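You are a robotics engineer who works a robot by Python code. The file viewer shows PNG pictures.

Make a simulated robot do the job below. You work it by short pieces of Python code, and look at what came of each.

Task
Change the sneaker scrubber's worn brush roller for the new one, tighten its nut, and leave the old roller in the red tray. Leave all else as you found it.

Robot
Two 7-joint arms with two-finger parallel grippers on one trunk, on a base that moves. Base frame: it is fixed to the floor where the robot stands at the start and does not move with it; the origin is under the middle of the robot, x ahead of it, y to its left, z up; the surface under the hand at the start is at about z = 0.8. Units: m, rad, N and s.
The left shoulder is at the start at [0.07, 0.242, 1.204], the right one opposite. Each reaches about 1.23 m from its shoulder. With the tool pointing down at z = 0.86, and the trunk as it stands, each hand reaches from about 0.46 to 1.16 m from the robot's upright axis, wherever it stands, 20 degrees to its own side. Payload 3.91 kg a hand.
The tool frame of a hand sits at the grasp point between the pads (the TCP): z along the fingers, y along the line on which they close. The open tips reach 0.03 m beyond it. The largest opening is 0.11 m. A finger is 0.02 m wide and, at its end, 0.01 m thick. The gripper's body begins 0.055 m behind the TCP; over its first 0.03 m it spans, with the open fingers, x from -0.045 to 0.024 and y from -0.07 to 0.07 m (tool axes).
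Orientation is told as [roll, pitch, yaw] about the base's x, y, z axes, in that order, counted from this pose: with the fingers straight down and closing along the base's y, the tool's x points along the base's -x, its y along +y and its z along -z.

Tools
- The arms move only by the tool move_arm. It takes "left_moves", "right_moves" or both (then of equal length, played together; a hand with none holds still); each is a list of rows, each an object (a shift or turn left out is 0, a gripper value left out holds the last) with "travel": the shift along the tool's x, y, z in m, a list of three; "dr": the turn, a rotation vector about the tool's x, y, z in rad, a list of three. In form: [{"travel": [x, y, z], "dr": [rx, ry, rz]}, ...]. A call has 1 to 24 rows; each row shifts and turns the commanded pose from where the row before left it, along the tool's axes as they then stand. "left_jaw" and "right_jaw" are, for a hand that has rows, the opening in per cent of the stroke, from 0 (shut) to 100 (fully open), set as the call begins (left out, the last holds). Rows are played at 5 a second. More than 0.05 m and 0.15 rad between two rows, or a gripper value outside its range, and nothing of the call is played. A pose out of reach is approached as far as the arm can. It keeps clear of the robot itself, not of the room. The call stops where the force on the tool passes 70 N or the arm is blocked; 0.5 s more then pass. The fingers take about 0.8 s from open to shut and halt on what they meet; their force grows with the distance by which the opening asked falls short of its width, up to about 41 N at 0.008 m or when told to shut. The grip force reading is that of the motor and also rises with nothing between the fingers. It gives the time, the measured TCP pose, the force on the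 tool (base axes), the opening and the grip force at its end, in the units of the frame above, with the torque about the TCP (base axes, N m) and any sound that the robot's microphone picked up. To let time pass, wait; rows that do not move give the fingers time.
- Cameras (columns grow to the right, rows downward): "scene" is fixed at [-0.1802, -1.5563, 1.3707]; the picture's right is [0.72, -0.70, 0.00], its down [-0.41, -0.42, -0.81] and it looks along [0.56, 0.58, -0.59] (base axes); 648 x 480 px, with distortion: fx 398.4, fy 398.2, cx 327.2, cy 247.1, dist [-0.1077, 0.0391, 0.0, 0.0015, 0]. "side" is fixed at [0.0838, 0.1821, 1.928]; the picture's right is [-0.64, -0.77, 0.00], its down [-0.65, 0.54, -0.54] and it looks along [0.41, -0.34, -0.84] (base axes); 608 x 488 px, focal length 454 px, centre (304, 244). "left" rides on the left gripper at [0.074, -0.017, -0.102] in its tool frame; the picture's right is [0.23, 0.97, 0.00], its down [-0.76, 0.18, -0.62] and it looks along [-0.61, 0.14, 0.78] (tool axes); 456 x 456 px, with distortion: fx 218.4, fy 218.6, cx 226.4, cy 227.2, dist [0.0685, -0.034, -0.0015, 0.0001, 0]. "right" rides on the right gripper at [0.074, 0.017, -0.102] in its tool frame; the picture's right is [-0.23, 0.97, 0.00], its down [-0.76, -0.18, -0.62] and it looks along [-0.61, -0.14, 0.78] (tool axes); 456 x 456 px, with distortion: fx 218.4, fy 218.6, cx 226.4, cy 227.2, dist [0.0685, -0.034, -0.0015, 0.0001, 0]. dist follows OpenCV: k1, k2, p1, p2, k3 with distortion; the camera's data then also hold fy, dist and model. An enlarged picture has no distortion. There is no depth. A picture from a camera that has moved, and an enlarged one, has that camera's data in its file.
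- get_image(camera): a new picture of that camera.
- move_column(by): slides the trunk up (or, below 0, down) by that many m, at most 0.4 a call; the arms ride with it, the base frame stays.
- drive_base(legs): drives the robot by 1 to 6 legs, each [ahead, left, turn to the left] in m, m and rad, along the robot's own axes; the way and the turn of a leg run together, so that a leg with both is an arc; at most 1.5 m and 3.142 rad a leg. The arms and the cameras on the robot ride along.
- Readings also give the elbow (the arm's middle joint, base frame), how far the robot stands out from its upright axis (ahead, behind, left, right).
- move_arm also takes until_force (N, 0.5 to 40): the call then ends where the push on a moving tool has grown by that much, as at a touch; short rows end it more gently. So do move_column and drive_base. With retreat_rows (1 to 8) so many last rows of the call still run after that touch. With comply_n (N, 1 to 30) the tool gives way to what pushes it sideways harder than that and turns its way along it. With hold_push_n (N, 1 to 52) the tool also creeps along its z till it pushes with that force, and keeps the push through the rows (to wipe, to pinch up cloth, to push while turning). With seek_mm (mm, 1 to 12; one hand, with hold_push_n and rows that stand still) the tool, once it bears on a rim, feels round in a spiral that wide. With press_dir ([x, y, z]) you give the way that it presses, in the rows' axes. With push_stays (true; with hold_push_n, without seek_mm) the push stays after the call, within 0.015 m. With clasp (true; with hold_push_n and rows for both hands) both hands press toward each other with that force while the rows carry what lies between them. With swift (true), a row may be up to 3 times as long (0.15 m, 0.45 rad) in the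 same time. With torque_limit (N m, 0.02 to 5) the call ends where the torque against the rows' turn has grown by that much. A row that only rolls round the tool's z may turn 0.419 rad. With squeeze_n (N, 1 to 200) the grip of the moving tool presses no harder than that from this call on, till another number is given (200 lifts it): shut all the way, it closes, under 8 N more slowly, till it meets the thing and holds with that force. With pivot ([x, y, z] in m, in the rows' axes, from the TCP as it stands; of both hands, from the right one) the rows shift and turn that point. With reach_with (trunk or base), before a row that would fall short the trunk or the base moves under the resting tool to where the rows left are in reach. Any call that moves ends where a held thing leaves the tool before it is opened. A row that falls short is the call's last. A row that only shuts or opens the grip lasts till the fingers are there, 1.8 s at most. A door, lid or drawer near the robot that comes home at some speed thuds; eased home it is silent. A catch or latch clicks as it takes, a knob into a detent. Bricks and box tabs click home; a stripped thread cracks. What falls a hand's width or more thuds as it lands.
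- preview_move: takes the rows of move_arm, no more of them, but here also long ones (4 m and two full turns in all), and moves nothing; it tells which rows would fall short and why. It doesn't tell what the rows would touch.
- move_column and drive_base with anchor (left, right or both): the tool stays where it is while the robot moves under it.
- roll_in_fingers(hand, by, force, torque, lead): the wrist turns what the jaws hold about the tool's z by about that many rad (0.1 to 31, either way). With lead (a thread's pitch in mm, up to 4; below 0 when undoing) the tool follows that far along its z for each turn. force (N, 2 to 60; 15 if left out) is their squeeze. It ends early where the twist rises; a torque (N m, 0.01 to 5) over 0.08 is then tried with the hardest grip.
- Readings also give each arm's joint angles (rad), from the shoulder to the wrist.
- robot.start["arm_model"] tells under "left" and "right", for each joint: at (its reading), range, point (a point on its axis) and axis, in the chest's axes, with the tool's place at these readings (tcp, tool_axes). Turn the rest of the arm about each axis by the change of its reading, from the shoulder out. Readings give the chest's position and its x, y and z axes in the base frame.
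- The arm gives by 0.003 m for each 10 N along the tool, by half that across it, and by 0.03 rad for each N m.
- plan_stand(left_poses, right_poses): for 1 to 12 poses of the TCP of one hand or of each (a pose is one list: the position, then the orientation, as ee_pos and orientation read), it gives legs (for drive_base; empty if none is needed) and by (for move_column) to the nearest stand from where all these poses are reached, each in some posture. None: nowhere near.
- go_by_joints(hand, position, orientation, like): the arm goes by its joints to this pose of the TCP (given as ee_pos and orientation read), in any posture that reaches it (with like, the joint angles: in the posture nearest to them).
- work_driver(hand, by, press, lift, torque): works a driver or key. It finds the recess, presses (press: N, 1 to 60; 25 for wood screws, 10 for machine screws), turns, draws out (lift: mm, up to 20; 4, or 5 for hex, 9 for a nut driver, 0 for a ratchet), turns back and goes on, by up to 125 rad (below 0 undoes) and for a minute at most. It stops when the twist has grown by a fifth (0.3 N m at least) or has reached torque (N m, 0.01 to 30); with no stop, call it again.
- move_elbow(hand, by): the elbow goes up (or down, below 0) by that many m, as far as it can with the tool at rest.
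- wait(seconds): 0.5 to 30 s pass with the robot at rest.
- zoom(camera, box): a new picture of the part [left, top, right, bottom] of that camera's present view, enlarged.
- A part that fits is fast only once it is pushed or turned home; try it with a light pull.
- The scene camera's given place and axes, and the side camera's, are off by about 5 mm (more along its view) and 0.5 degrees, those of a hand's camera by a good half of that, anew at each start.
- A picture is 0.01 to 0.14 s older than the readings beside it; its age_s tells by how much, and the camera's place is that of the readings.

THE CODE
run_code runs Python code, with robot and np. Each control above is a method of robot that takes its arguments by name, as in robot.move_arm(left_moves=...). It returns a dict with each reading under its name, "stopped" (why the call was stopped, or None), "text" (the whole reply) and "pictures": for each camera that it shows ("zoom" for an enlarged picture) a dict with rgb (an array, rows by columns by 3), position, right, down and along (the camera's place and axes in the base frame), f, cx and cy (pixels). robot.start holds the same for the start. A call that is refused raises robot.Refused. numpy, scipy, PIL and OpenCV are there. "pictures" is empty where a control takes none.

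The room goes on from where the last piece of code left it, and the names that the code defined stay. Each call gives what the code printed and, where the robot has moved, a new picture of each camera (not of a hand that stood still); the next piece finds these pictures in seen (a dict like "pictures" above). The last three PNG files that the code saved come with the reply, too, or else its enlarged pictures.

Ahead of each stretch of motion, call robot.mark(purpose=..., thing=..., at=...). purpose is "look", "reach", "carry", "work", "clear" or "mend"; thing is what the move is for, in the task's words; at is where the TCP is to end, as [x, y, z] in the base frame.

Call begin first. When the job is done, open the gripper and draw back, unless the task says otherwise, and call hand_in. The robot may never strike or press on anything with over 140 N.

Request:
begin()

```text
The code runs in /workdir/runs/start0.
time_s: 0.0
left_ee_pos: [0.6307, 0.3918, 1.1306]
left_orientation: [0.0, 0.004, 0.001]
left_force: [-0.2, -0.1, 0.9]
left_wrist_torque: [0.0, -0.03, -0.01]
left_gripper_width: 0.1099
left_finger_force: 0.1
left_joint angles: [1.1, 1.127, -0.74, 2.101, 1.59, -2.009, 0.894]
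left_elbow: [0.3069, 0.7208, 1.1158]
right_ee_pos: [0.7222, -0.1623, 1.1429]
right_orientation: [-0.001, 0.003, 0.0]
right_force: [-0.2, 0.3, 0.3]
right_wrist_torque: [0.01, 0.02, -0.03]
right_gripper_width: 0.11
right_finger_force: 0.0
right_joint angles: [1.524, 0.757, -1.246, 1.918, -1.51, 1.854, -1.977]
right_elbow: [0.4858, -0.5893, 1.1967]
trunk travel left (down, up): [-0.649, 0.291]
robot x, y, heading: [-0.002, 0.0006, 0.002]
stands out: [0.781, 0.27, 0.819, 0.677]
chest position: [0.0107, 0.0015, 1.2044]
chest axes: [[1.0, 0.0, -0.0089], [0.0, 1.0, -0.0014], [0.0089, 0.0014, 1.0]]
at 0 s; pictures: scene, right, left, side
```

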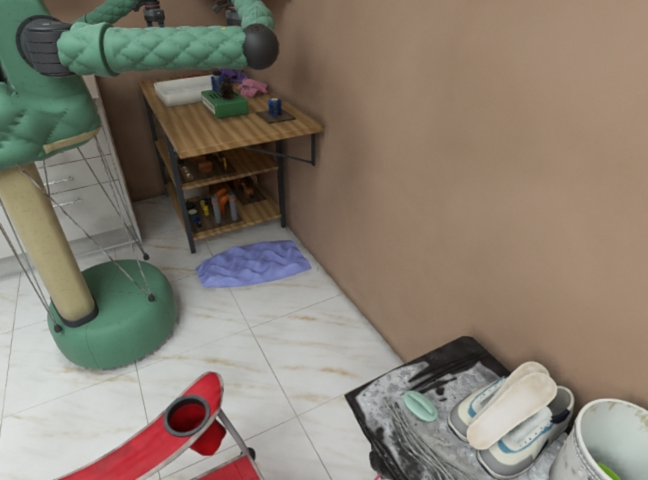

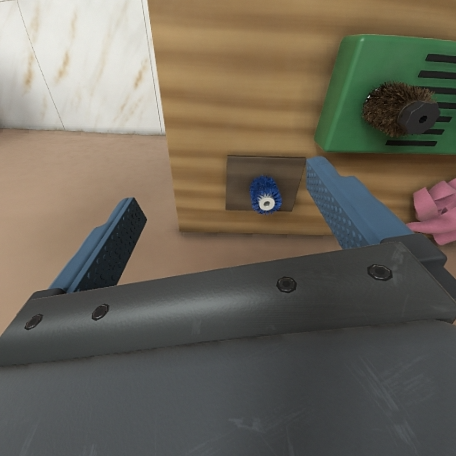

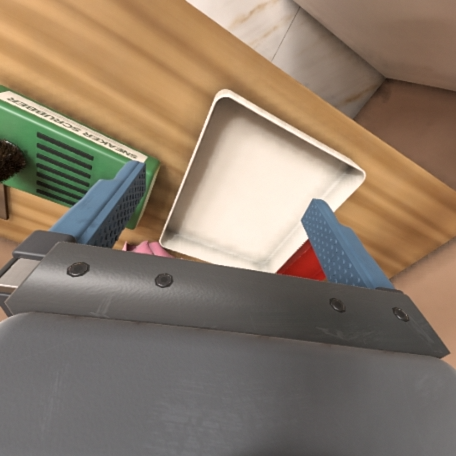

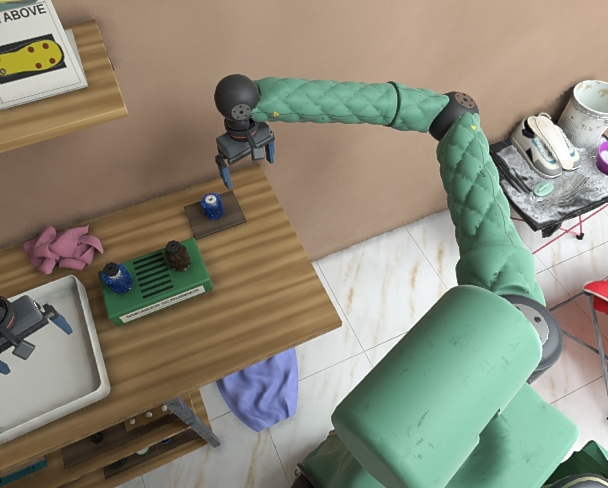

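```python
from PIL import Image
def sv(p,name):
    Image.fromarray(np.asarray(p['rgb']).astype(np.uint8)).save(name)
print(robot.start.keys())
print(robot.start['text'])
z1=robot.zoom(camera='side',box=[85,215,225,330]); sv(z1['pictures']['zoom'],'a.png')
z2=robot.zoom(camera='right',box=[340,55,456,171]); sv(z2['pictures']['zoom'],'b.png')
z3=robot.zoom(camera='scene',box=[190,55,310,135]); sv(z3['pictures']['zoom'],'c.png')
print(z1['text']); print({k:v for k,v in z1['pictures']['zoom'].items() if k!='rgb'})
print(robot.start['arm_model'])
```

```text
dict_keys(['stopped', 'text', 'time_s', 'left_ee_pos', 'left_orientation', 'left_force', 'left_wrist_torque', 'left_gripper_width', 'left_finger_force', 'left_joint angles', 'left_elbow', 'right_ee_pos', 'right_orientation', 'right_force', 'right_wrist_torque', 'right_gripper_width', 'right_finger_force', 'right_joint angles', 'right_elbow', 'trunk travel left (down, up)', 'robot x, y, heading', 'stands out', 'chest position', 'chest axes', 'pictures', 'arm_model'])
time_s: 0.0
left_ee_pos: [0.6307, 0.3918, 1.1306]
left_orientation: [0.0, 0.004, 0.001]
left_force: [-0.2, -0.1, 0.9]
left_wrist_torque: [0.0, -0.03, -0.01]
left_gripper_width: 0.1099
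left_finger_force: 0.1
left_joint angles: [1.1, 1.127, -0.74, 2.101, 1.59, -2.009, 0.894]
left_elbow: [0.3069, 0.7208, 1.1158]
right_ee_pos: [0.7222, -0.1623, 1.1429]
right_orientation: [-0.001, 0.003, 0.0]
right_force: [-0.2, 0.3, 0.3]
right_wrist_torque: [0.01, 0.02, -0.03]
right_gripper_width: 0.11
right_finger_force: 0.0
right_joint angles: [1.524, 0.757, -1.246, 1.918, -1.51, 1.854, -1.977]
right_elbow: [0.4858, -0.5893, 1.1967]
trunk travel left (down, up): [-0.649, 0.291]
robot x, y, heading: [-0.002, 0.0006, 0.002]
stands out: [0.781, 0.27, 0.819, 0.677]
chest position: [0.0107, 0.0015, 1.2044]
chest axes: [[1.0, 0.0, -0.0089], [0.0, 1.0, -0.0014], [0.0089, 0.0014, 1.0]]
4.24 times; it has an f, cx and cy of its own
{'position': array([0.0838, 0.1821, 1.928 ]), 'right': array([-0.636 , -0.7717,  0.    ]), 'down': array([-0.6517,  0.5372, -0.5354]), 'along': array([ 0.4131, -0.3405, -0.8446]), 'f': 1926.8, 'cx': 936.3, 'cy': 123.1, 'age_s': 0.02}
{'left': {'at': [1.09886, 1.12678, -0.73932, 2.10138, 1.59087, -2.00887, 0.89431], 'range': [[-1.15192, 2.96706], [-0.40143, 2.56563], [-2.56563, 2.56563], [0.03491, 2.51327], [-2.86234, 2.86234], [-2.00713, 2.00713], [-3.00197, 3.00197]], 'point': [[0.0592, 0.1541, 0.0015], [0.0592, 0.2408, 0.0016], [0.1216, 0.3873, -0.0293], [0.2995, 0.7185, -0.087], [0.4177, 0.629, -0.0168], [0.6077, 0.3889, 0.1298], [0.6086, 0.3891, 0.0748]], 'axis': [[0.0, -1.0, -0.0014], [0.4467, -0.0013, 0.8947], [-0.3843, -0.9033, 0.1906], [0.296, -0.3161, -0.9013], [-0.5597, 0.7072, -0.4319], [-0.7798, -0.6259, -0.0144], [-0.0165, -0.0024, 0.9999]], 'slides': [False, False, False, False, False, False, False], 'tcp': [0.6108, 0.3894, -0.0602], 'tool_axes': [[-0.9999, 0.0002, -0.0165], [0.0001, 1.0, 0.0024], [0.0165, 0.0024, -0.9999]]}, 'right': {'at':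 [1.5228, 0.75765, -1.24547, 1.91847, -1.51023, 1.85424, -1.97816], 'range': [[-1.15192, 2.96706], [-0.40143, 2.56563], [-2.56563, 2.56563], [0.03491, 2.51327], [-2.86234, 2.86234], [-2.00713, 2.00713], [-3.00197, 3.00197]], 'point': [[0.0592, -0.1576, 0.0011], [0.0592, -0.2442, 0.0009], [0.177, -0.3557, -0.0038], [0.4764, -0.5903, -0.004], [0.5702, -0.4649, 0.0446], [0.6979, -0.1659, 0.1422], [0.6989, -0.1658, 0.0872]], 'axis': [[0.0, -1.0, -0.0014], [-0.039, 0.0014, -0.9992], [0.7259, -0.6872, -0.0293], [-0.1826, -0.2336, 0.955], [0.3762, 0.8808, 0.2874], [-0.9177, 0.3969, -0.015], [0.0169, 0.0014, -0.9999]], 'slides': [False, False, False, False, False, False, False], 'tcp': [0.7012, -0.1656, -0.0478], 'tool_axes': [[-0.9999, 0.0008, -0.0169], [0.0008, 1.0, 0.0014], [0.0169, 0.0014, -0.9999]]}}
at 0 s; pictures: a.png, b.png, c.png
```

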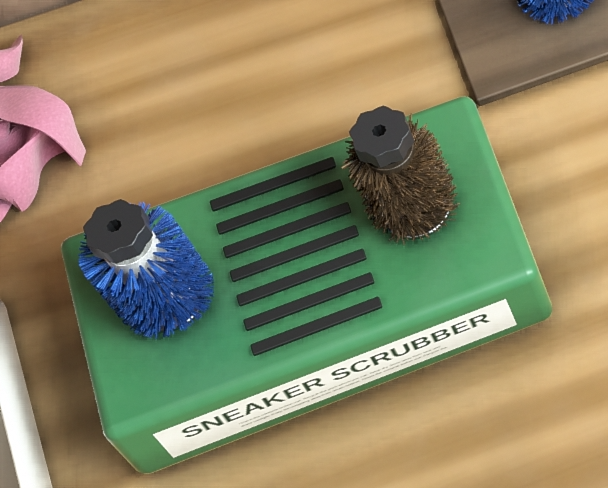

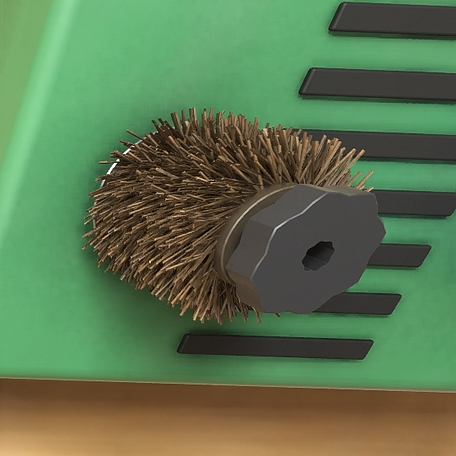

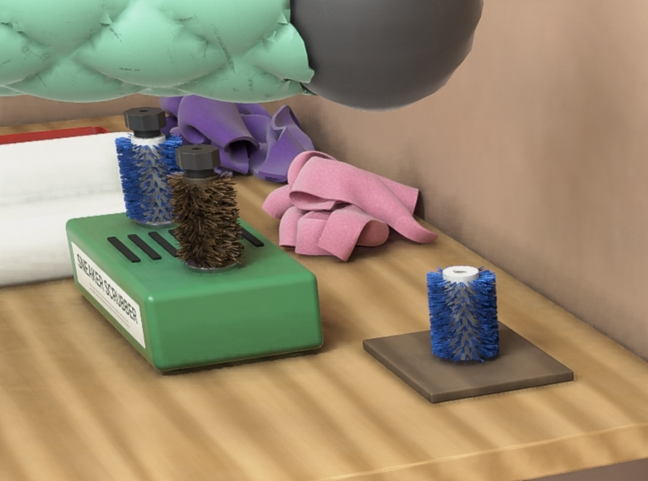

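```python
Z={}
def zm(cam,box,name):
    z=robot.zoom(camera=cam,box=box); p=z['pictures']['zoom']; Z[name]=p; sv(p,name+'.png'); print(name,z['text']); return p
Z['s1']=z1['pictures']['zoom'];Z['r1']=z2['pictures']['zoom'];Z['c1']=z3['pictures']['zoom']
zm('side',[125,275,205,330],'lab')
zm('left',[0,60,150,210],'lab2')
zm('right',[230,160,300,230],'new_r')
```

```text
lab 7.60 times; it has an f, cx and cy of its own
lab2 3.11 times; it has an f, cx and cy of its own
new_r 6.57 times; it has an f, cx and cy of its own
at 0 s; pictures: lab.png, lab2.png, new_r.png
```

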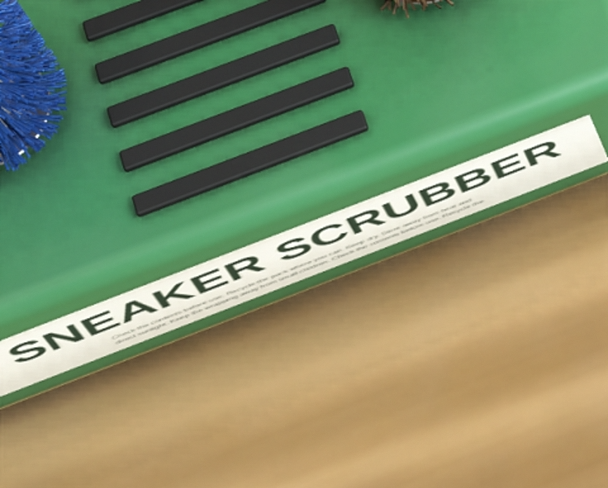

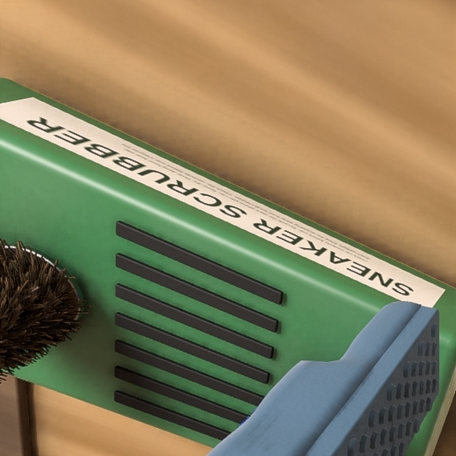

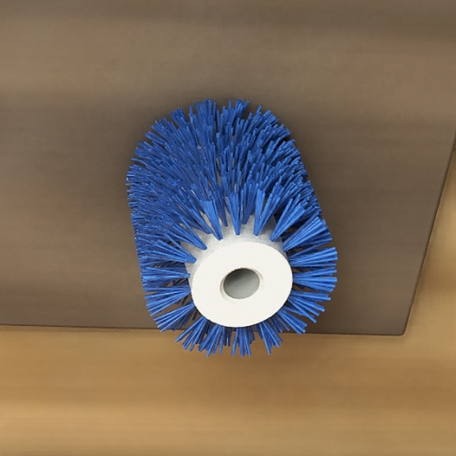

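```python
zm('scene',[135,45,255,135],'tr_c')
zm('left',[245,190,375,320],'tr_l')
zm('side',[0,200,160,360],'tr_s')
```

```text
tr_c 4.86 times; it has an f, cx and cy of its own
tr_l 3.54 times; it has an f, cx and cy of its own
tr_s 3.05 times; it has an f, cx and cy of its own
at 0 s; pictures: tr_c.png, tr_l.png, tr_s.png
```

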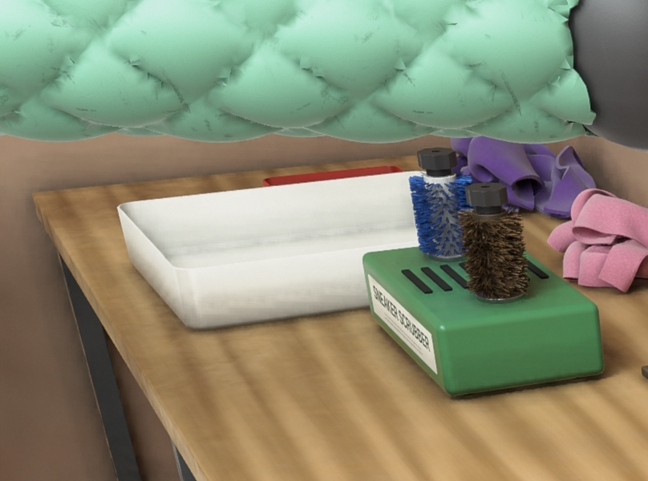

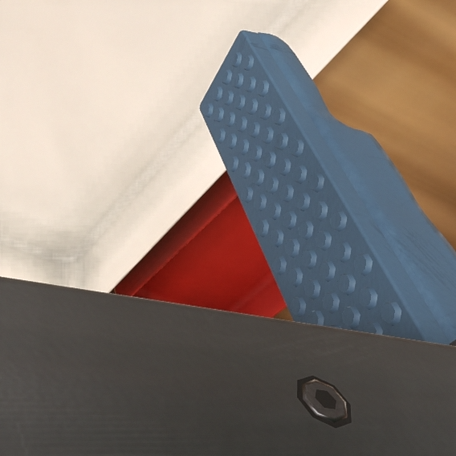

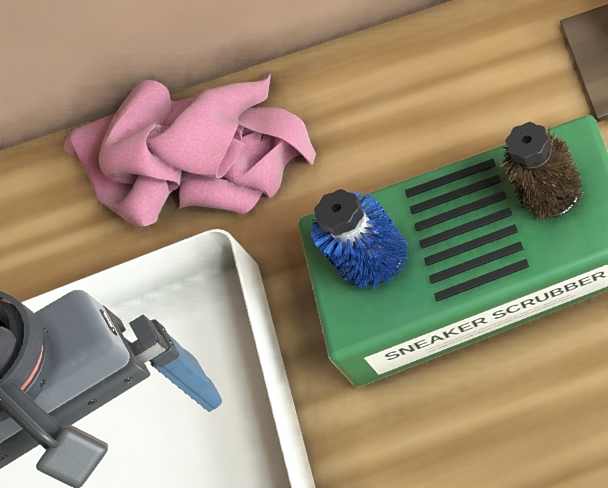

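```python
zm('scene',[205,70,251,106],'old_c')
zm('scene',[252,90,298,126],'new_c')
zm('side',[160,185,250,275],'both_s')
```

```text
old_c 12.32 times; it has an f, cx and cy of its own
new_c 12.67 times; it has an f, cx and cy of its own
both_s 5.42 times; it has an f, cx and cy of its own
at 0 s; pictures: old_c.png, new_c.png, both_s.png
```

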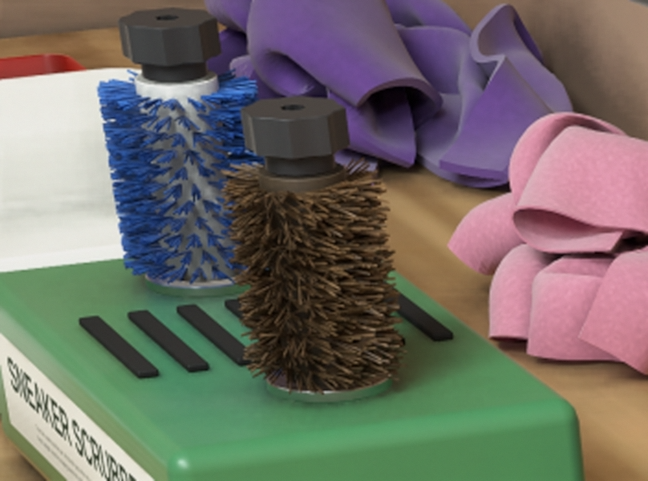

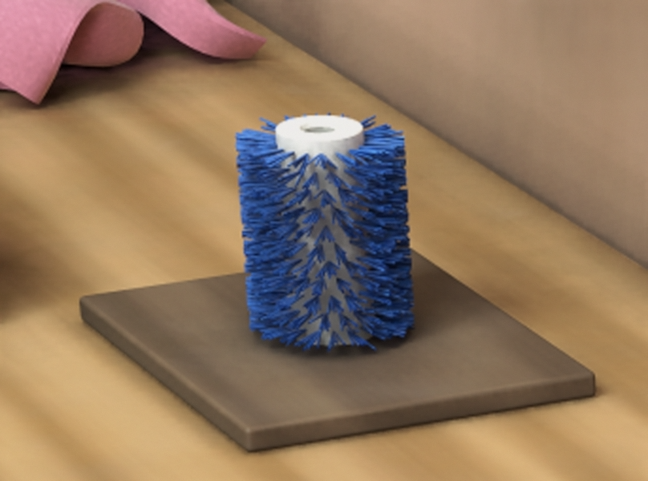

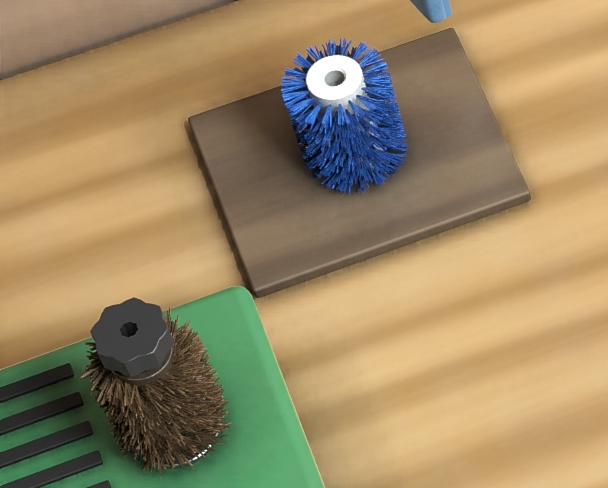

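```python
import cv2
np.set_printoptions(precision=4,suppress=True)
def ray(p,u,v):
    fy=p.get('fy',p['f'])
    if 'dist' in p and p['dist'] is not None and np.any(np.array(p['dist'])!=0):
        K=np.array([[p['f'],0,p['cx']],[0,fy,p['cy']],[0,0,1]],float)
        x,y=cv2.undistortPoints(np.array([[[u,v]]],float),K,np.array(p['dist'],float))[0,0]
    else: x=(u-p['cx'])/p['f']; y=(v-p['cy'])/fy
    d=np.array(p['right'])*x+np.array(p['down'])*y+np.array(p['along'])
    return np.array(p['position'],float),d/np.linalg.norm(d)
def tri(*obs):
    A=np.zeros((3,3));b=np.zeros(3);R=[ray(*o) for o in obs]
    for o,d in R:
        M=np.eye(3)-np.outer(d,d);A+=M;b+=M@o
    X=np.linalg.solve(A,b)
    return X,np.array([np.linalg.norm(np.cross(X-o,d)) for o,d in R])
def onz(p,u,v,z):
    o,d=ray(p,u,v);return o+d*(z-o[2])/d[2]
def proj(p,X):
    w=np.array(X)-p['position'];c=np.array([w@p['right'],w@p['down'],w@p['along']])
    fy=p.get('fy',p['f'])
    K=np.array([[p['f'],0,p['cx']],[0,fy,p['cy']],[0,0,1]],float)
    return cv2.projectPoints(c[None],np.zeros(3),np.zeros(3),K,np.array(p.get('dist',[0]*5),float))[0][0,0]
print('nut',tri((Z['both_s'],129,329),(Z['old_c'],293,107),(Z['r1'],319,256)))
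print('nut sr',tri((Z['both_s'],129,329),(Z['r1'],319,256)))
print('nut sc',tri((Z['both_s'],129,329),(Z['old_c'],293,107)))
print('nut2',tri((Z['s1'],114.5,225.5),(Z['old_c'],168,17)))
print('new',tri((Z['both_s'],335,78),(Z['new_c'],319,129),(Z['new_r'],241,283)))
print('mat',tri((Z['both_s'],254,292),(Z['new_c'],81,298)),tri((Z['both_s'],529,196),(Z['new_c'],248,431)),tri((Z['both_s'],453,29),(Z['new_c'],593,373),(Z['new_r'],404,334)))
print('scr', tri((Z['s1'],252,353),(Z['old_c'],82,318)),tri((Z['s1'],382,304),(Z['old_c'],140,374)))
S0=robot.start['pictures']
print({k:v for k,v in S0['right'].items() if k!='rgb'})
for uv in [(222,90),(366,174),(161,244)]: print('white',onz(S0['left'],*uv,0.86))
print(tri((S0['left'],222,90),(S0['side'],108,396),(Z['tr_c'],177,268)))
print(tri((S0['left'],366,174),(Z['tr_c'],118,206)))
for uv in [(112,292),(228,172),(277,317)]: print('red',onz(Z['tr_l'],*uv,0.82))
for z in (0.81,0.82,0.83,0.84):
  print(z,[onz(Z['tr_c'],*uv,z) for uv in [(264,180),(398,166)]])
print('table',onz(Z['tr_c'],34,194,0.8),onz(S0['side'],341,322,0.8))
```

```text
nut (array([0.757 , 0.0524, 0.9744]), array([0.0029, 0.0006, 0.0024]))
nut sr (array([0.7568, 0.0526, 0.9741]), array([0.0027, 0.0027]))
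nut sc (array([0.7557, 0.0514, 0.974 ]), array([0.0016, 0.0016]))
nut2 (array([0.7955, 0.2002, 0.9752]), array([0.0022, 0.0022]))
new (array([ 0.8845, -0.1237,  0.8876]), array([0.0034, 0.0009, 0.0038]))
mat (array([ 0.8415, -0.0334,  0.8187]), array([0.0008, 0.0008])) (array([ 0.7999, -0.1849,  0.8171]), array([0.0008, 0.0008])) (array([ 0.938 , -0.1534,  0.8266]), array([0.0663, 0.0397, 0.0894]))
scr (array([0.7299, 0.1789, 0.8851]), array([0.0017, 0.0017])) (array([0.7089, 0.1024, 0.8842]), array([0.0011, 0.0011]))
{'position': array([ 0.648 , -0.1441,  1.2462]), 'right': array([ 0.227 ,  0.9739, -0.002 ]), 'down': array([ 0.7618, -0.1763,  0.6234]), 'along': array([ 0.6068, -0.143 , -0.7819]), 'f': 218.4, 'cx': 226.4, 'cy': 227.2, 'fy': 218.6, 'dist': array([ 0.0685, -0.034 , -0.0015,  0.0001,  0.    ]), 'model': 'radial', 'age_s': 0.029}
white [0.6046 0.3794 0.86  ]
white [0.6728 0.6594 0.86  ]
white [0.931  0.3064 0.86  ]
(array([0.5923, 0.3705, 0.8677]), array([0.0143, 0.0219, 0.0105]))
(array([0.6665, 0.6482, 0.8755]), array([0.0016, 0.0016]))
red [1.0114 0.6266 0.82  ]
red [0.8688 0.6597 0.82  ]
red [1.0103 0.7745 0.82  ]
0.81 [array([0.9665, 0.944 , 0.81  ]), array([1.1274, 0.8967, 0.81  ])]
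0.82 [array([0.946 , 0.8994, 0.82  ]), array([1.1041, 0.853 , 0.82  ])]
0.83 [array([0.9256, 0.8548, 0.83  ]), array([1.0808, 0.8092, 0.83  ])]
0.84 [array([0.9051, 0.8102, 0.84  ]), array([1.0574, 0.7655, 0.84  ])]
table [0.7454 1.1174 0.8   ] [ 0.3841 -0.1926  0.8   ]
at 0 s; pictures: none, as the robot has not moved
```

```python
from scipy.spatial.transform import Rotation as Rot, Slerp
def projN(p,X):
    w=np.array(X)-p['position'];c=np.stack([w@p['right'],w@p['down'],w@p['along']],-1)
    fy=p.get('fy',p['f'])
    K=np.array([[p['f'],0,p['cx']],[0,fy,p['cy']],[0,0,1]],float)
    return cv2.projectPoints(c.reshape(-1,3),np.zeros(3),np.zeros(3),K,np.array(p.get('dist',[0]*5),float))[0].reshape(c.shape[:-1]+(2,))
def rect(p,c,half,n=500,step=0.01):
    # top view: up = +x, left = +y
    t=np.linspace(half,-half,n)
    X=np.zeros((n,n,3));X[...,0]=c[0]+t[:,None];X[...,1]=c[1]+t[None,:];X[...,2]=c[2]
    uv=projN(p,X).astype(np.float32)
    im=cv2.remap(np.ascontiguousarray(p['rgb']).astype(np.uint8),uv[...,0],uv[...,1],cv2.INTER_CUBIC)
    ov=im.copy()
    k=int(half/step)
    for i in range(-k,k+1):
        q=int(round((half-i*step)/(2*half)*(n-1)))
        col=(255,255,0) if i else (255,0,0)
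        cv2.line(ov,(q,0),(q,n-1),col,1);cv2.line(ov,(0,q),(n-1,q),col,1)
    return cv2.addWeighted(ov,0.35,im,0.65,0)
def br(im,g=0.6): return (255*(im/255.)**g).astype(np.uint8)
NUT=np.array([0.757,0.0524,0.9744])
Image.fromarray(br(np.hstack([rect(Z['r1'],NUT,0.03),rect(Z['both_s'],NUT,0.03)]))).save('a.png')
NEW=np.array([0.8845,-0.1237,0.8876])
Image.fromarray(np.hstack([rect(Z['new_r'],NEW,0.04),rect(Z['both_s'],NEW,0.04)])).save('b.png')
def vrect(p,c,hw,z0,z1,s=6000):
    d=np.array(c[:2])-p['position'][:2];d/=np.linalg.norm(d);r=np.array([d[1],-d[0]])
    us=np.arange(-hw,hw,1/s);zs=np.arange(z1,z0,-1/s)
    X=np.zeros((len(zs),len(us),3));X[...,0]=c[0]+r[0]*us[None];X[...,1]=c[1]+r[1]*us[None];X[...,2]=zs[:,None]
    uv=projN(p,X).astype(np.float32)
    im=cv2.remap(np.ascontiguousarray(p['rgb']).astype(np.uint8),uv[...,0],uv[...,1],cv2.INTER_CUBIC);im=br(im,0.7);ov=im.copy()
    for z in np.arange(np.ceil(z0*100)/100,z1,0.01):
        q=int(round((z1-z)*s));cv2.line(ov,(0,q),(len(us),q),(255,255,0),1);cv2.putText(im,'%.2f'%z,(0,q),0,0.4,(255,255,255),1);cv2.putText(ov,'%.2f'%z,(0,q),0,0.4,(255,255,255),1)
    for u in np.arange(-int(hw*100),int(hw*100)+1):
        q=int(round((u/100+hw)*s));cv2.line(ov,(q,0),(q,len(zs)),(255,255,0) if u else (255,0,0),1)
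    return cv2.addWeighted(ov,0.35,im,0.65,0)
Image.fromarray(np.hstack([vrect(Z['old_c'],NUT,0.04,0.865,0.985),vrect(Z['new_c'],NEW,0.04,0.795,0.915)[:720]]) if vrect(Z['old_c'],NUT,0.04,0.865,0.985).shape[0]==720 else np.hstack([vrect(Z['old_c'],NUT,0.04,0.865,0.985)[:719],vrect(Z['new_c'],NEW,0.04,0.795,0.915)[:719]])).save('c.png')
print(robot.plan_stand(left_poses=[[0.757,0.052,0.94,0,0,0],[0.757,0.052,1.05,0,0,0],[0.8845,-0.124,0.87,0,0,0],[0.95,0.73,0.88,0,0,0]],right_poses=[[0.757,0.052,0.99,0,0,0]]))
print(robot.plan_stand(left_poses=[[0.757,0.052,0.94,0,0,0],[0.757,0.052,1.05,0,0,0],[0.8845,-0.124,0.87,0,0,0]],right_poses=[[0.757,0.052,0.99,0,0,0]]))
```

```text
{'stopped': None, 'text': 'legs: [[0.15, 0.075, 0.0]]\nby: 0.0', 'legs': [[0.15, 0.075, 0.0]], 'by': 0.0, 'pictures': {}}
{'stopped': None, 'text': 'legs: [[0.075, 0.0, 0.0]]\nby: 0.0', 'legs': [[0.075, 0.0, 0.0]], 'by': 0.0, 'pictures': {}}
at 0 s; pictures: scene, side, a.png, b.png, c.png
```

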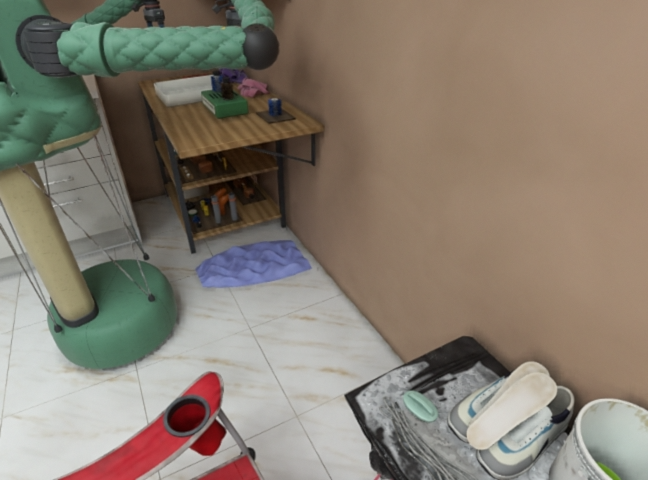

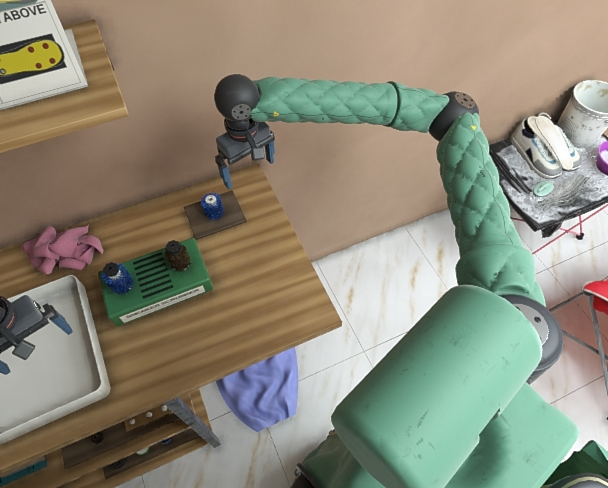

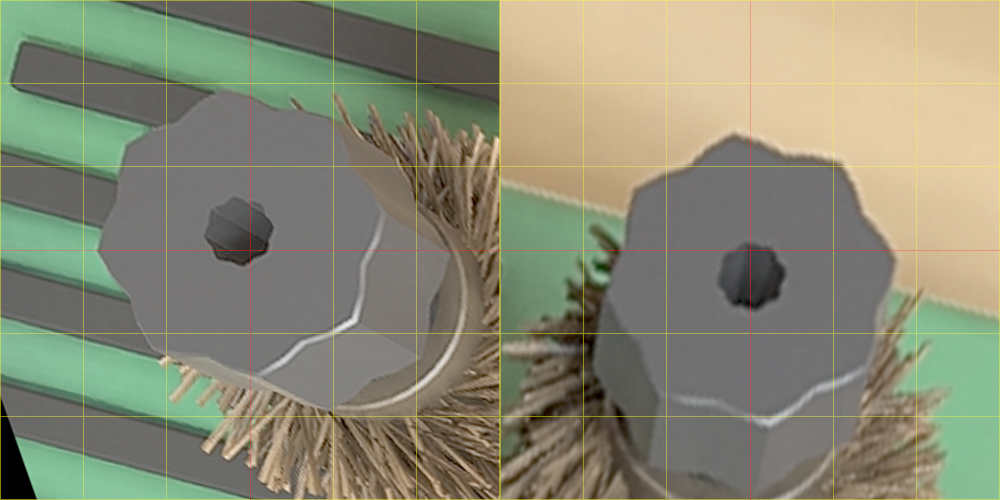

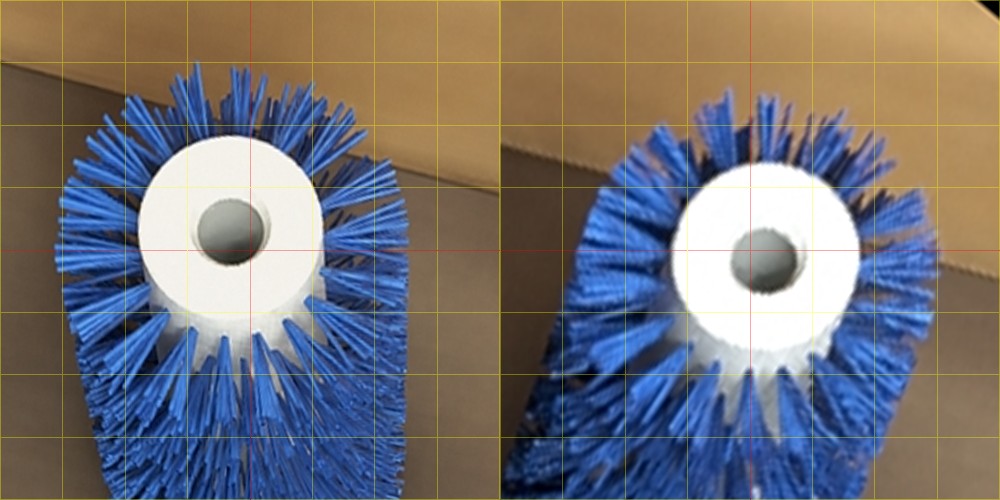

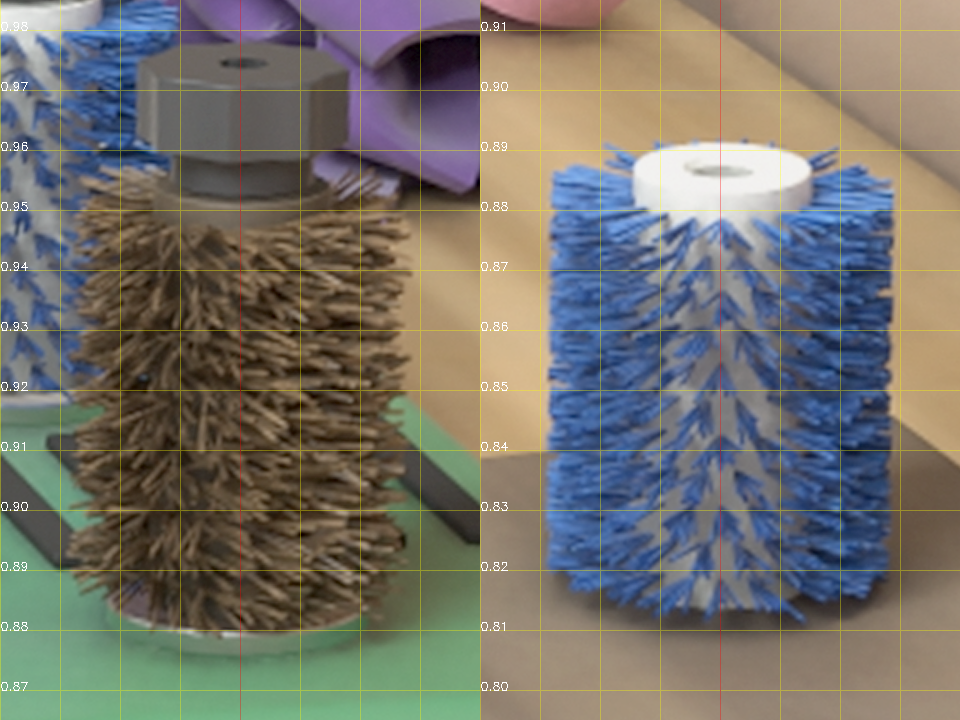

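```python
sd=S0['side'];sc=S0['scene']
print('table corners',tri((sd,341,322),(sc,179,153)),tri((sd,262,164),(sc,323,128),(S0['right'],180,232)))
n=np.array([np.cos(np.radians(15.4)),-np.sin(np.radians(15.4)),0])
W=tri((sd,262,164),(sc,323,128),(S0['right'],180,232))[0]@n;print('W',W)
print('wall at floor',onz(sd,400,227,0)@n,onz(sc,350,298,0)@n)
for w in (W,W+0.03):
    o,d=ray(sd,100,20);P=o+d*(w-o@n)/(d@n);print('shelf back corner',P,'front',onz(sd,127,110,P[2]),onz(sd,127,110,P[2])@n,onz(sd,0,146,P[2]))
print('cabinet',onz(sc,143,243,0),onz(sc,0,278,0),'leg',onz(sc,193,252,0),onz(sd,217,446,0),onz(sc,193,252,0)@n)
print('cloth floor',[onz(sc,*uv,0.0) for uv in [(196,270),(205,287),(235,248),(311,268)]])
print('base',[onz(sc,*uv,0.02) for uv in [(100,369),(176,330),(140,360)]])
zm('scene',[0,0,330,380],'room')
zm('scene',[170,62,230,102],'red_c')
R0=np.diag([-1.,1,-1])
def Rof(o): return Rot.from_euler('xyz',o).as_matrix()@R0
for st in ([[0.8845,-0.124,0.87,0,0,y]] for y in (0,-0.5,-1.0)):
    print(st,robot.plan_stand(left_poses=st)['text'])
for st in ([[0.95,0.72,z,0,0,0.0]] for z in (0.88,1.0)):
    print(st,robot.plan_stand(left_poses=st)['text'])
```

```text
table corners (array([ 0.3808, -0.1899,  0.8065]), array([0.0016, 0.0016])) (array([ 0.9681, -0.3538,  0.8004]), array([0.0108, 0.0098, 0.0134]))
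W 1.0272407746891232
wall at floor 1.0407890308202639 1.0380352320474246
shelf back corner [ 1.0483 -0.0626  1.3793] front [0.7658 0.0237 1.3793] 0.7319810066262266 [0.8211 0.2274 1.3793]
shelf back corner [ 1.0774 -0.0699  1.3627] front [0.7863 0.0189 1.3627] 0.7530769780698485 [0.8433 0.2288 1.3627]
cabinet [0.3568 0.6126 0.    ] [-0.3926  0.8677  0.    ] leg [0.5368 0.3113 0.    ] [0.5201 0.2646 0.    ] 0.4348754800007672
cloth floor [array([0.4665, 0.1489, 0.    ]), array([ 0.4307, -0.0104,  0.    ]), array([0.7379, 0.172 , 0.    ]), array([ 0.9347, -0.277 ,  0.    ])]
base [array([-0.1744, -0.1809,  0.02  ]), array([ 0.171 , -0.2014,  0.02  ]), array([-0.026, -0.252,  0.02 ])]
room 1.17 times; it has an f, cx and cy of its own
red_c 10.07 times; it has an f, cx and cy of its own
[[0.8845, -0.124, 0.87, 0, 0, 0]] legs: [[0.075, 0.0, 0.0]]
by: 0.0
[[0.8845, -0.124, 0.87, 0, 0, -0.5]] legs: [[0.075, 0.0, 0.0]]
by: 0.0
[[0.8845, -0.124, 0.87, 0, 0, -1.0]] legs: [[0.075, 0.0, 0.0]]
by: 0.0
[[0.95, 0.72, 0.88, 0, 0, 0.0]] legs: [[0.15, 0.15, 0.0]]
by: 0.0
[[0.95, 0.72, 1.0, 0, 0, 0.0]] legs: [[0.15, 0.075, 0.0]]
by: 0.0
at 0 s; pictures: scene, side, room.png, red_c.png
```

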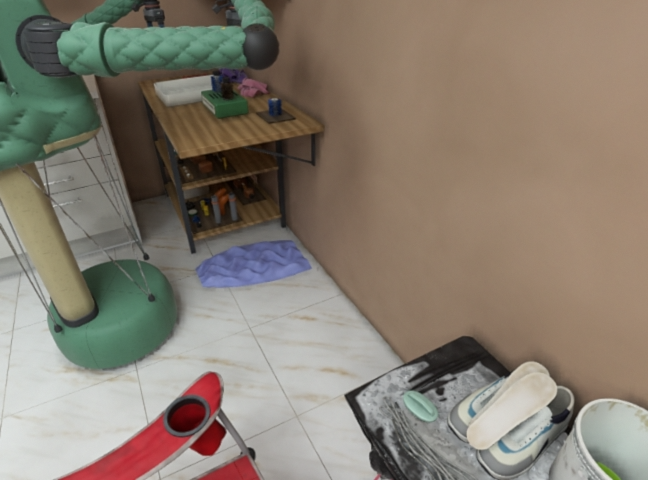

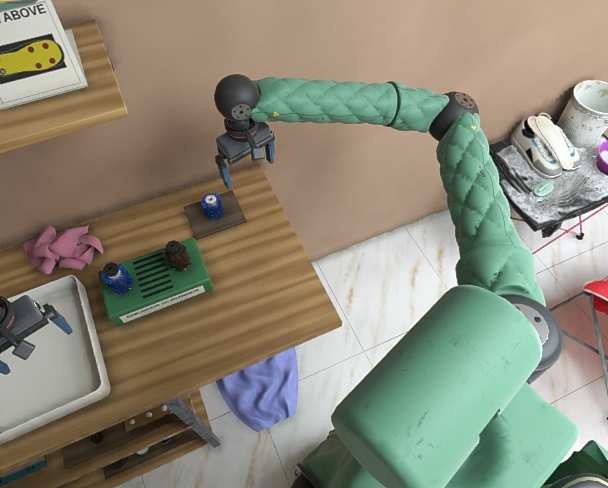

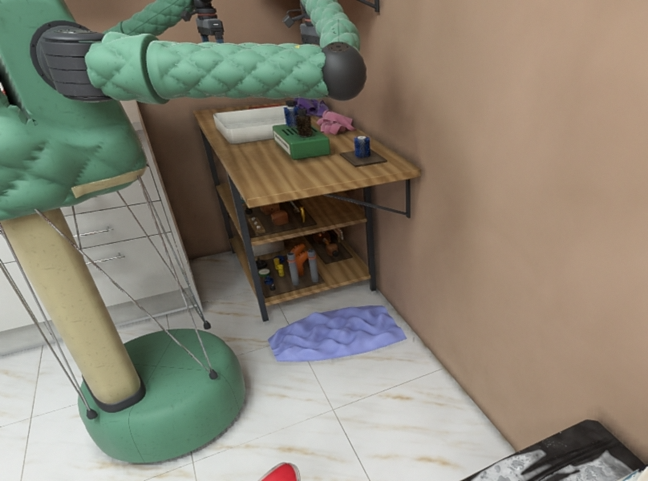

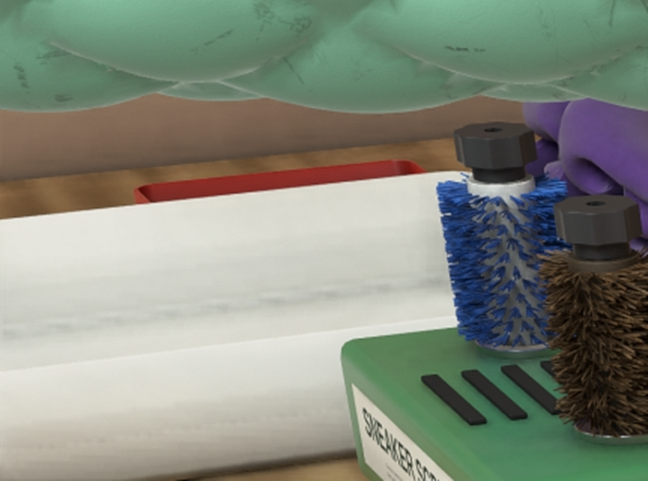

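```python
zm('scene',[60,40,180,160],'cab')
zm('scene',[230,0,320,70],'brk')
zm('side',[0,0,200,170],'shelf')
ST=dict(robot.start)
def pose(h): return np.array(ST[h+'_ee_pos'],float),Rof(ST[h+'_orientation'])
def torows(p,R,poses):
    rows=[]
    for q,Q in poses:
        rows.append({'travel':[float(x) for x in R.T@(q-p)],'dr':[float(x) for x in Rot.from_matrix(R.T@Q).as_rotvec()]});p,R=q,Q
    return rows
def prev(h,wps):
    p,R=pose(h)
    r=robot.preview_move(**{h+'_moves':torows(p,R,[(np.array(w[:3],float),Rof(w[3:])) for w in wps])})
    print(r['text'])
prev('left',[[0.757,0.052,1.05,0,0,-0.27],[0.757,0.052,0.945,0,0,-0.27],[0.757,0.052,1.06,0,0,-0.27],[0.93,0.72,1.0,0,0,0],[0.93,0.72,0.87,0,0,0],[0.9,0.7,1.04,0,0,0],[0.8845,-0.124,1.03,0,0,-0.27],[0.8845,-0.124,0.875,0,0,-0.27]])
prev('right',[[0.757,0.052,1.04,0,0,0.5],[0.757,0.052,0.99,0,0,0.5],[0.757,0.052,0.99,0,0,2.0],[0.757,0.052,0.99,0,0,-0.3]])
for z in (0.8,0.9,1.0,1.1): print(z,proj(sc,[0.357,0.613,z]),proj(Z['cab'],[0.357,0.613,z]))
```

```text
cab 3.63 times; it has an f, cx and cy of its own
brk 6.19 times; it has an f, cx and cy of its own
shelf 2.87 times; it has an f, cx and cy of its own
every row is in reach
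right hand would fall short: row 3, 4 (row 3: joint 7 at its end (1 is at the shoulder); short by 0.0 m and 0.838 rad; another posture of the arm reaches the last pose; with reach_with the robot looks for a place from which the rows are in reach)
0.8 [102.3437 112.2339] [260.9344 291.452 ]
0.9 [96.2857 91.9203] [233.6278 211.4187]
1.0 [89.9286 70.5007] [204.5213 126.1102]
1.1 [83.2146 47.8607] [173.431   34.9871]
at 0 s; pictures: scene, side, cab.png, brk.png, shelf.png
```

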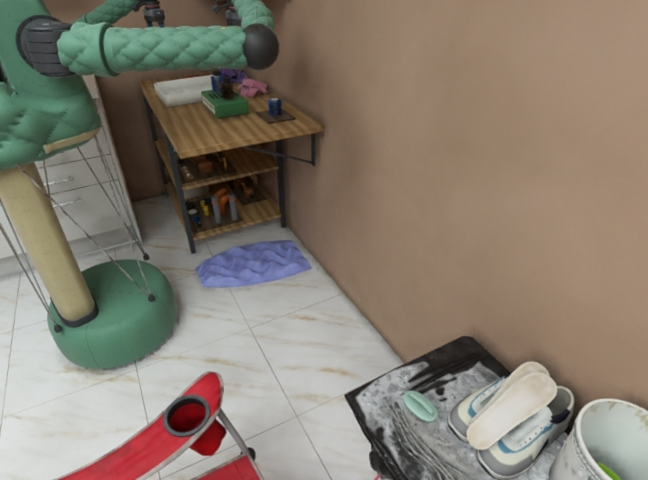

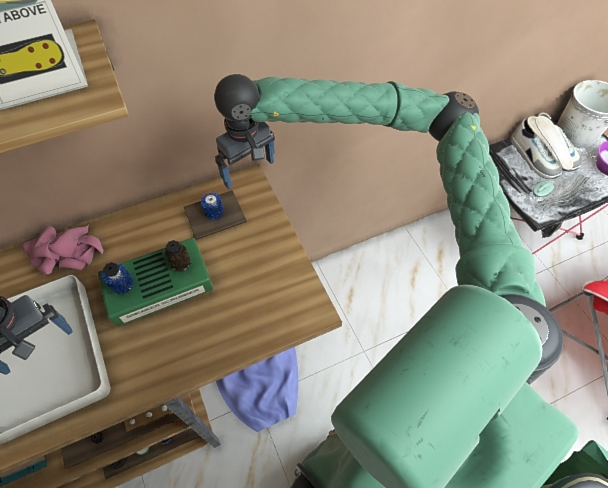

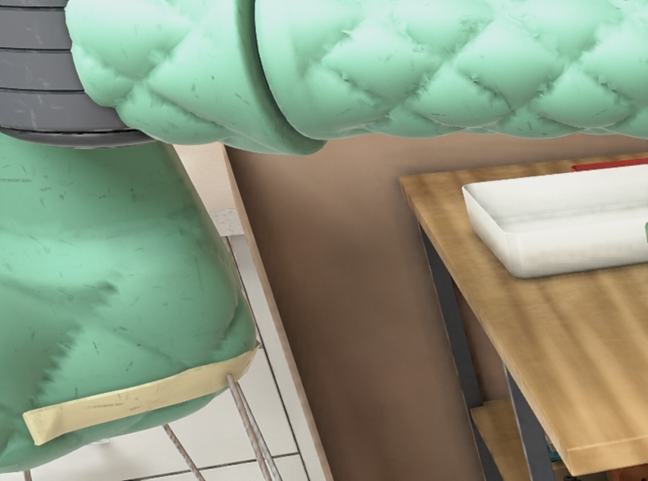

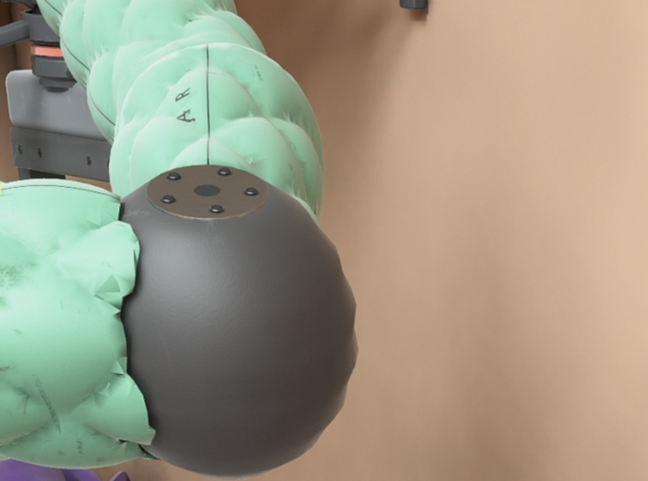

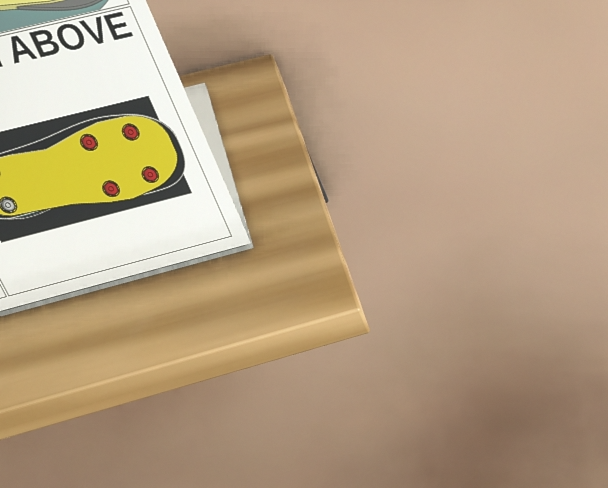

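```python
zm('scene',[50,0,170,90],'cab2')
zm('scene',[100,190,200,270],'cab3')
zm('left',[280,0,456,176],'cab4')
print([onz(S0['left'],*uv,0) for uv in [(295,0),(388,78),(456,88),(350,122)]])
print('elbow',proj(Z['cab2'],ST['left_elbow']))
o,d=ray(Z['brk'],420,10);print('bracket',o+d*(1.04-o@n)/(d@n))
o,d=ray(Z['shelf'],328,202);print('bracket',o+d*(1.04-o@n)/(d@n))
o,d=ray(Z['shelf'],272,54);P=o+d*(1.04-o@n)/(d@n);print('shelf',P);F=onz(Z['shelf'],358,308,P[2]);print(F,F@n)
o,d=ray(Z['shelf'],368,332);print(o+d*(F@n-o@n)/(d@n))
```

```text
cab2 4.64 times; it has an f, cx and cy of its own
cab3 5.79 times; it has an f, cx and cy of its own
cab4 2.52 times; it has an f, cx and cy of its own
[array([0.3611, 0.6022, 0.    ]), array([0.5001, 1.1206, 0.    ]), array([0.4588, 1.4603, 0.    ]), array([0.7025, 1.0585, 0.    ])]
elbow [ 90.6302 226.4192]
bracket [ 1.0705 -0.03    1.2628]
bracket [ 1.0639 -0.0539  1.2522]
shelf [ 1.063  -0.0569  1.3771]
[0.7774 0.0229 1.3771] 0.7433813567976472
[0.7774 0.023  1.358 ]
at 0 s; pictures: cab2.png, cab3.png, cab4.png
```

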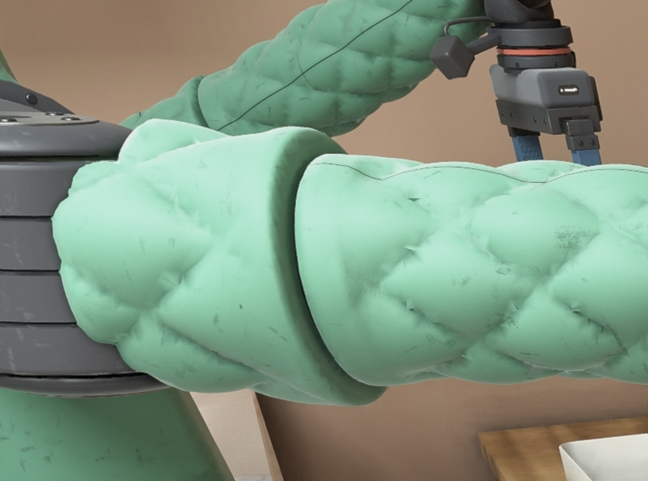

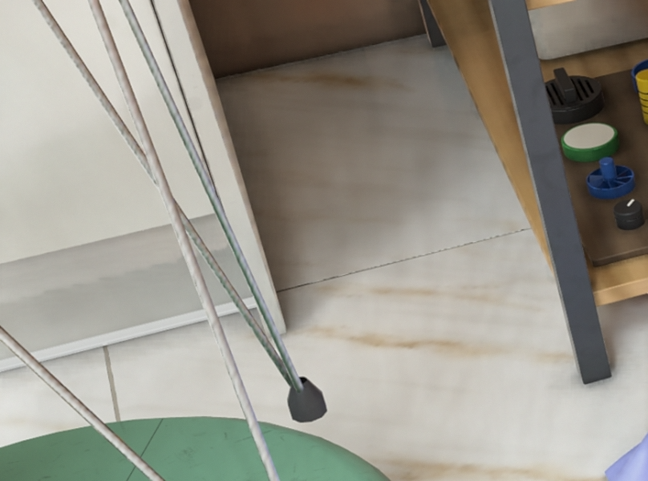

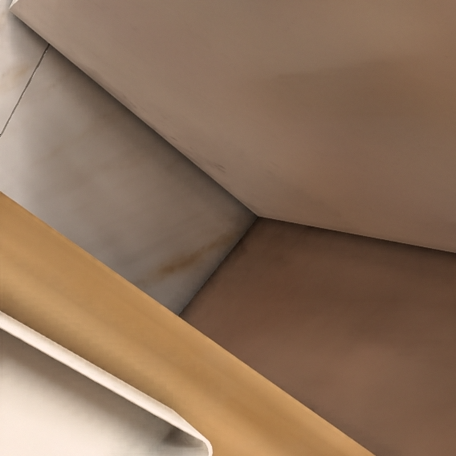

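```python
def zat(cam,X,half,name):
    base=robot.get_image(camera=cam)['pictures'][cam]
    u,v=proj(base,X)
    H,Wd=base['rgb'].shape[:2]
    box=[int(max(0,u-half)),int(max(0,v-half)),int(min(Wd,u+half)),int(min(H,v+half))]
    p=robot.zoom(camera=cam,box=box)['pictures']['zoom'];Z[name]=p
    if cam in('left','right'): p['tool']=pose(cam);p['w']=ST[cam+'_gripper_width']
    return p
def mk(p,pts,col=(255,0,0),im=None):
    im=np.ascontiguousarray(p['rgb']).astype(np.uint8).copy() if im is None else im
    for X in pts:
        u,v=proj(p,X);cv2.drawMarker(im,(int(round(u)),int(round(v))),col,cv2.MARKER_CROSS,9,1)
    return im
def fingers(h,tag):
    p,R=pose(h);w=ST[h+'_gripper_width'];ims=[]
    for s in(-1,1):
        q=zat(h,p+R@[0,s*w/2,0.025],32,f'{h}_f{s}_{tag}')
        pts=[p+R@[x,s*w/2,0.03] for x in(-0.01,0,0.01)]
        print(h,s,[proj(q,X) for X in pts])
        ims.append(mk(q,pts))
    return np.hstack(ims)
Image.fromarray(br(fingers('right','0'),0.7)).save('a.png')
Image.fromarray(br(fingers('left','0'),0.8)).save('b.png')
```

```text
right -1 [array([285.2331, 278.2676]), array([244.2207, 201.5068]), array([199.954, 118.655])]
right 1 [array([220.4178, 301.7381]), array([220.0819, 207.292 ]), array([219.7163, 104.5015])]
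left -1 [array([248.4509, 302.8564]), array([248.0436, 206.545 ]), array([247.6001, 101.6345])]
left 1 [array([179.4138, 282.9923]), array([220.6228, 204.7418]), array([265.137, 120.215])]
at 0 s; pictures: a.png, b.png
```

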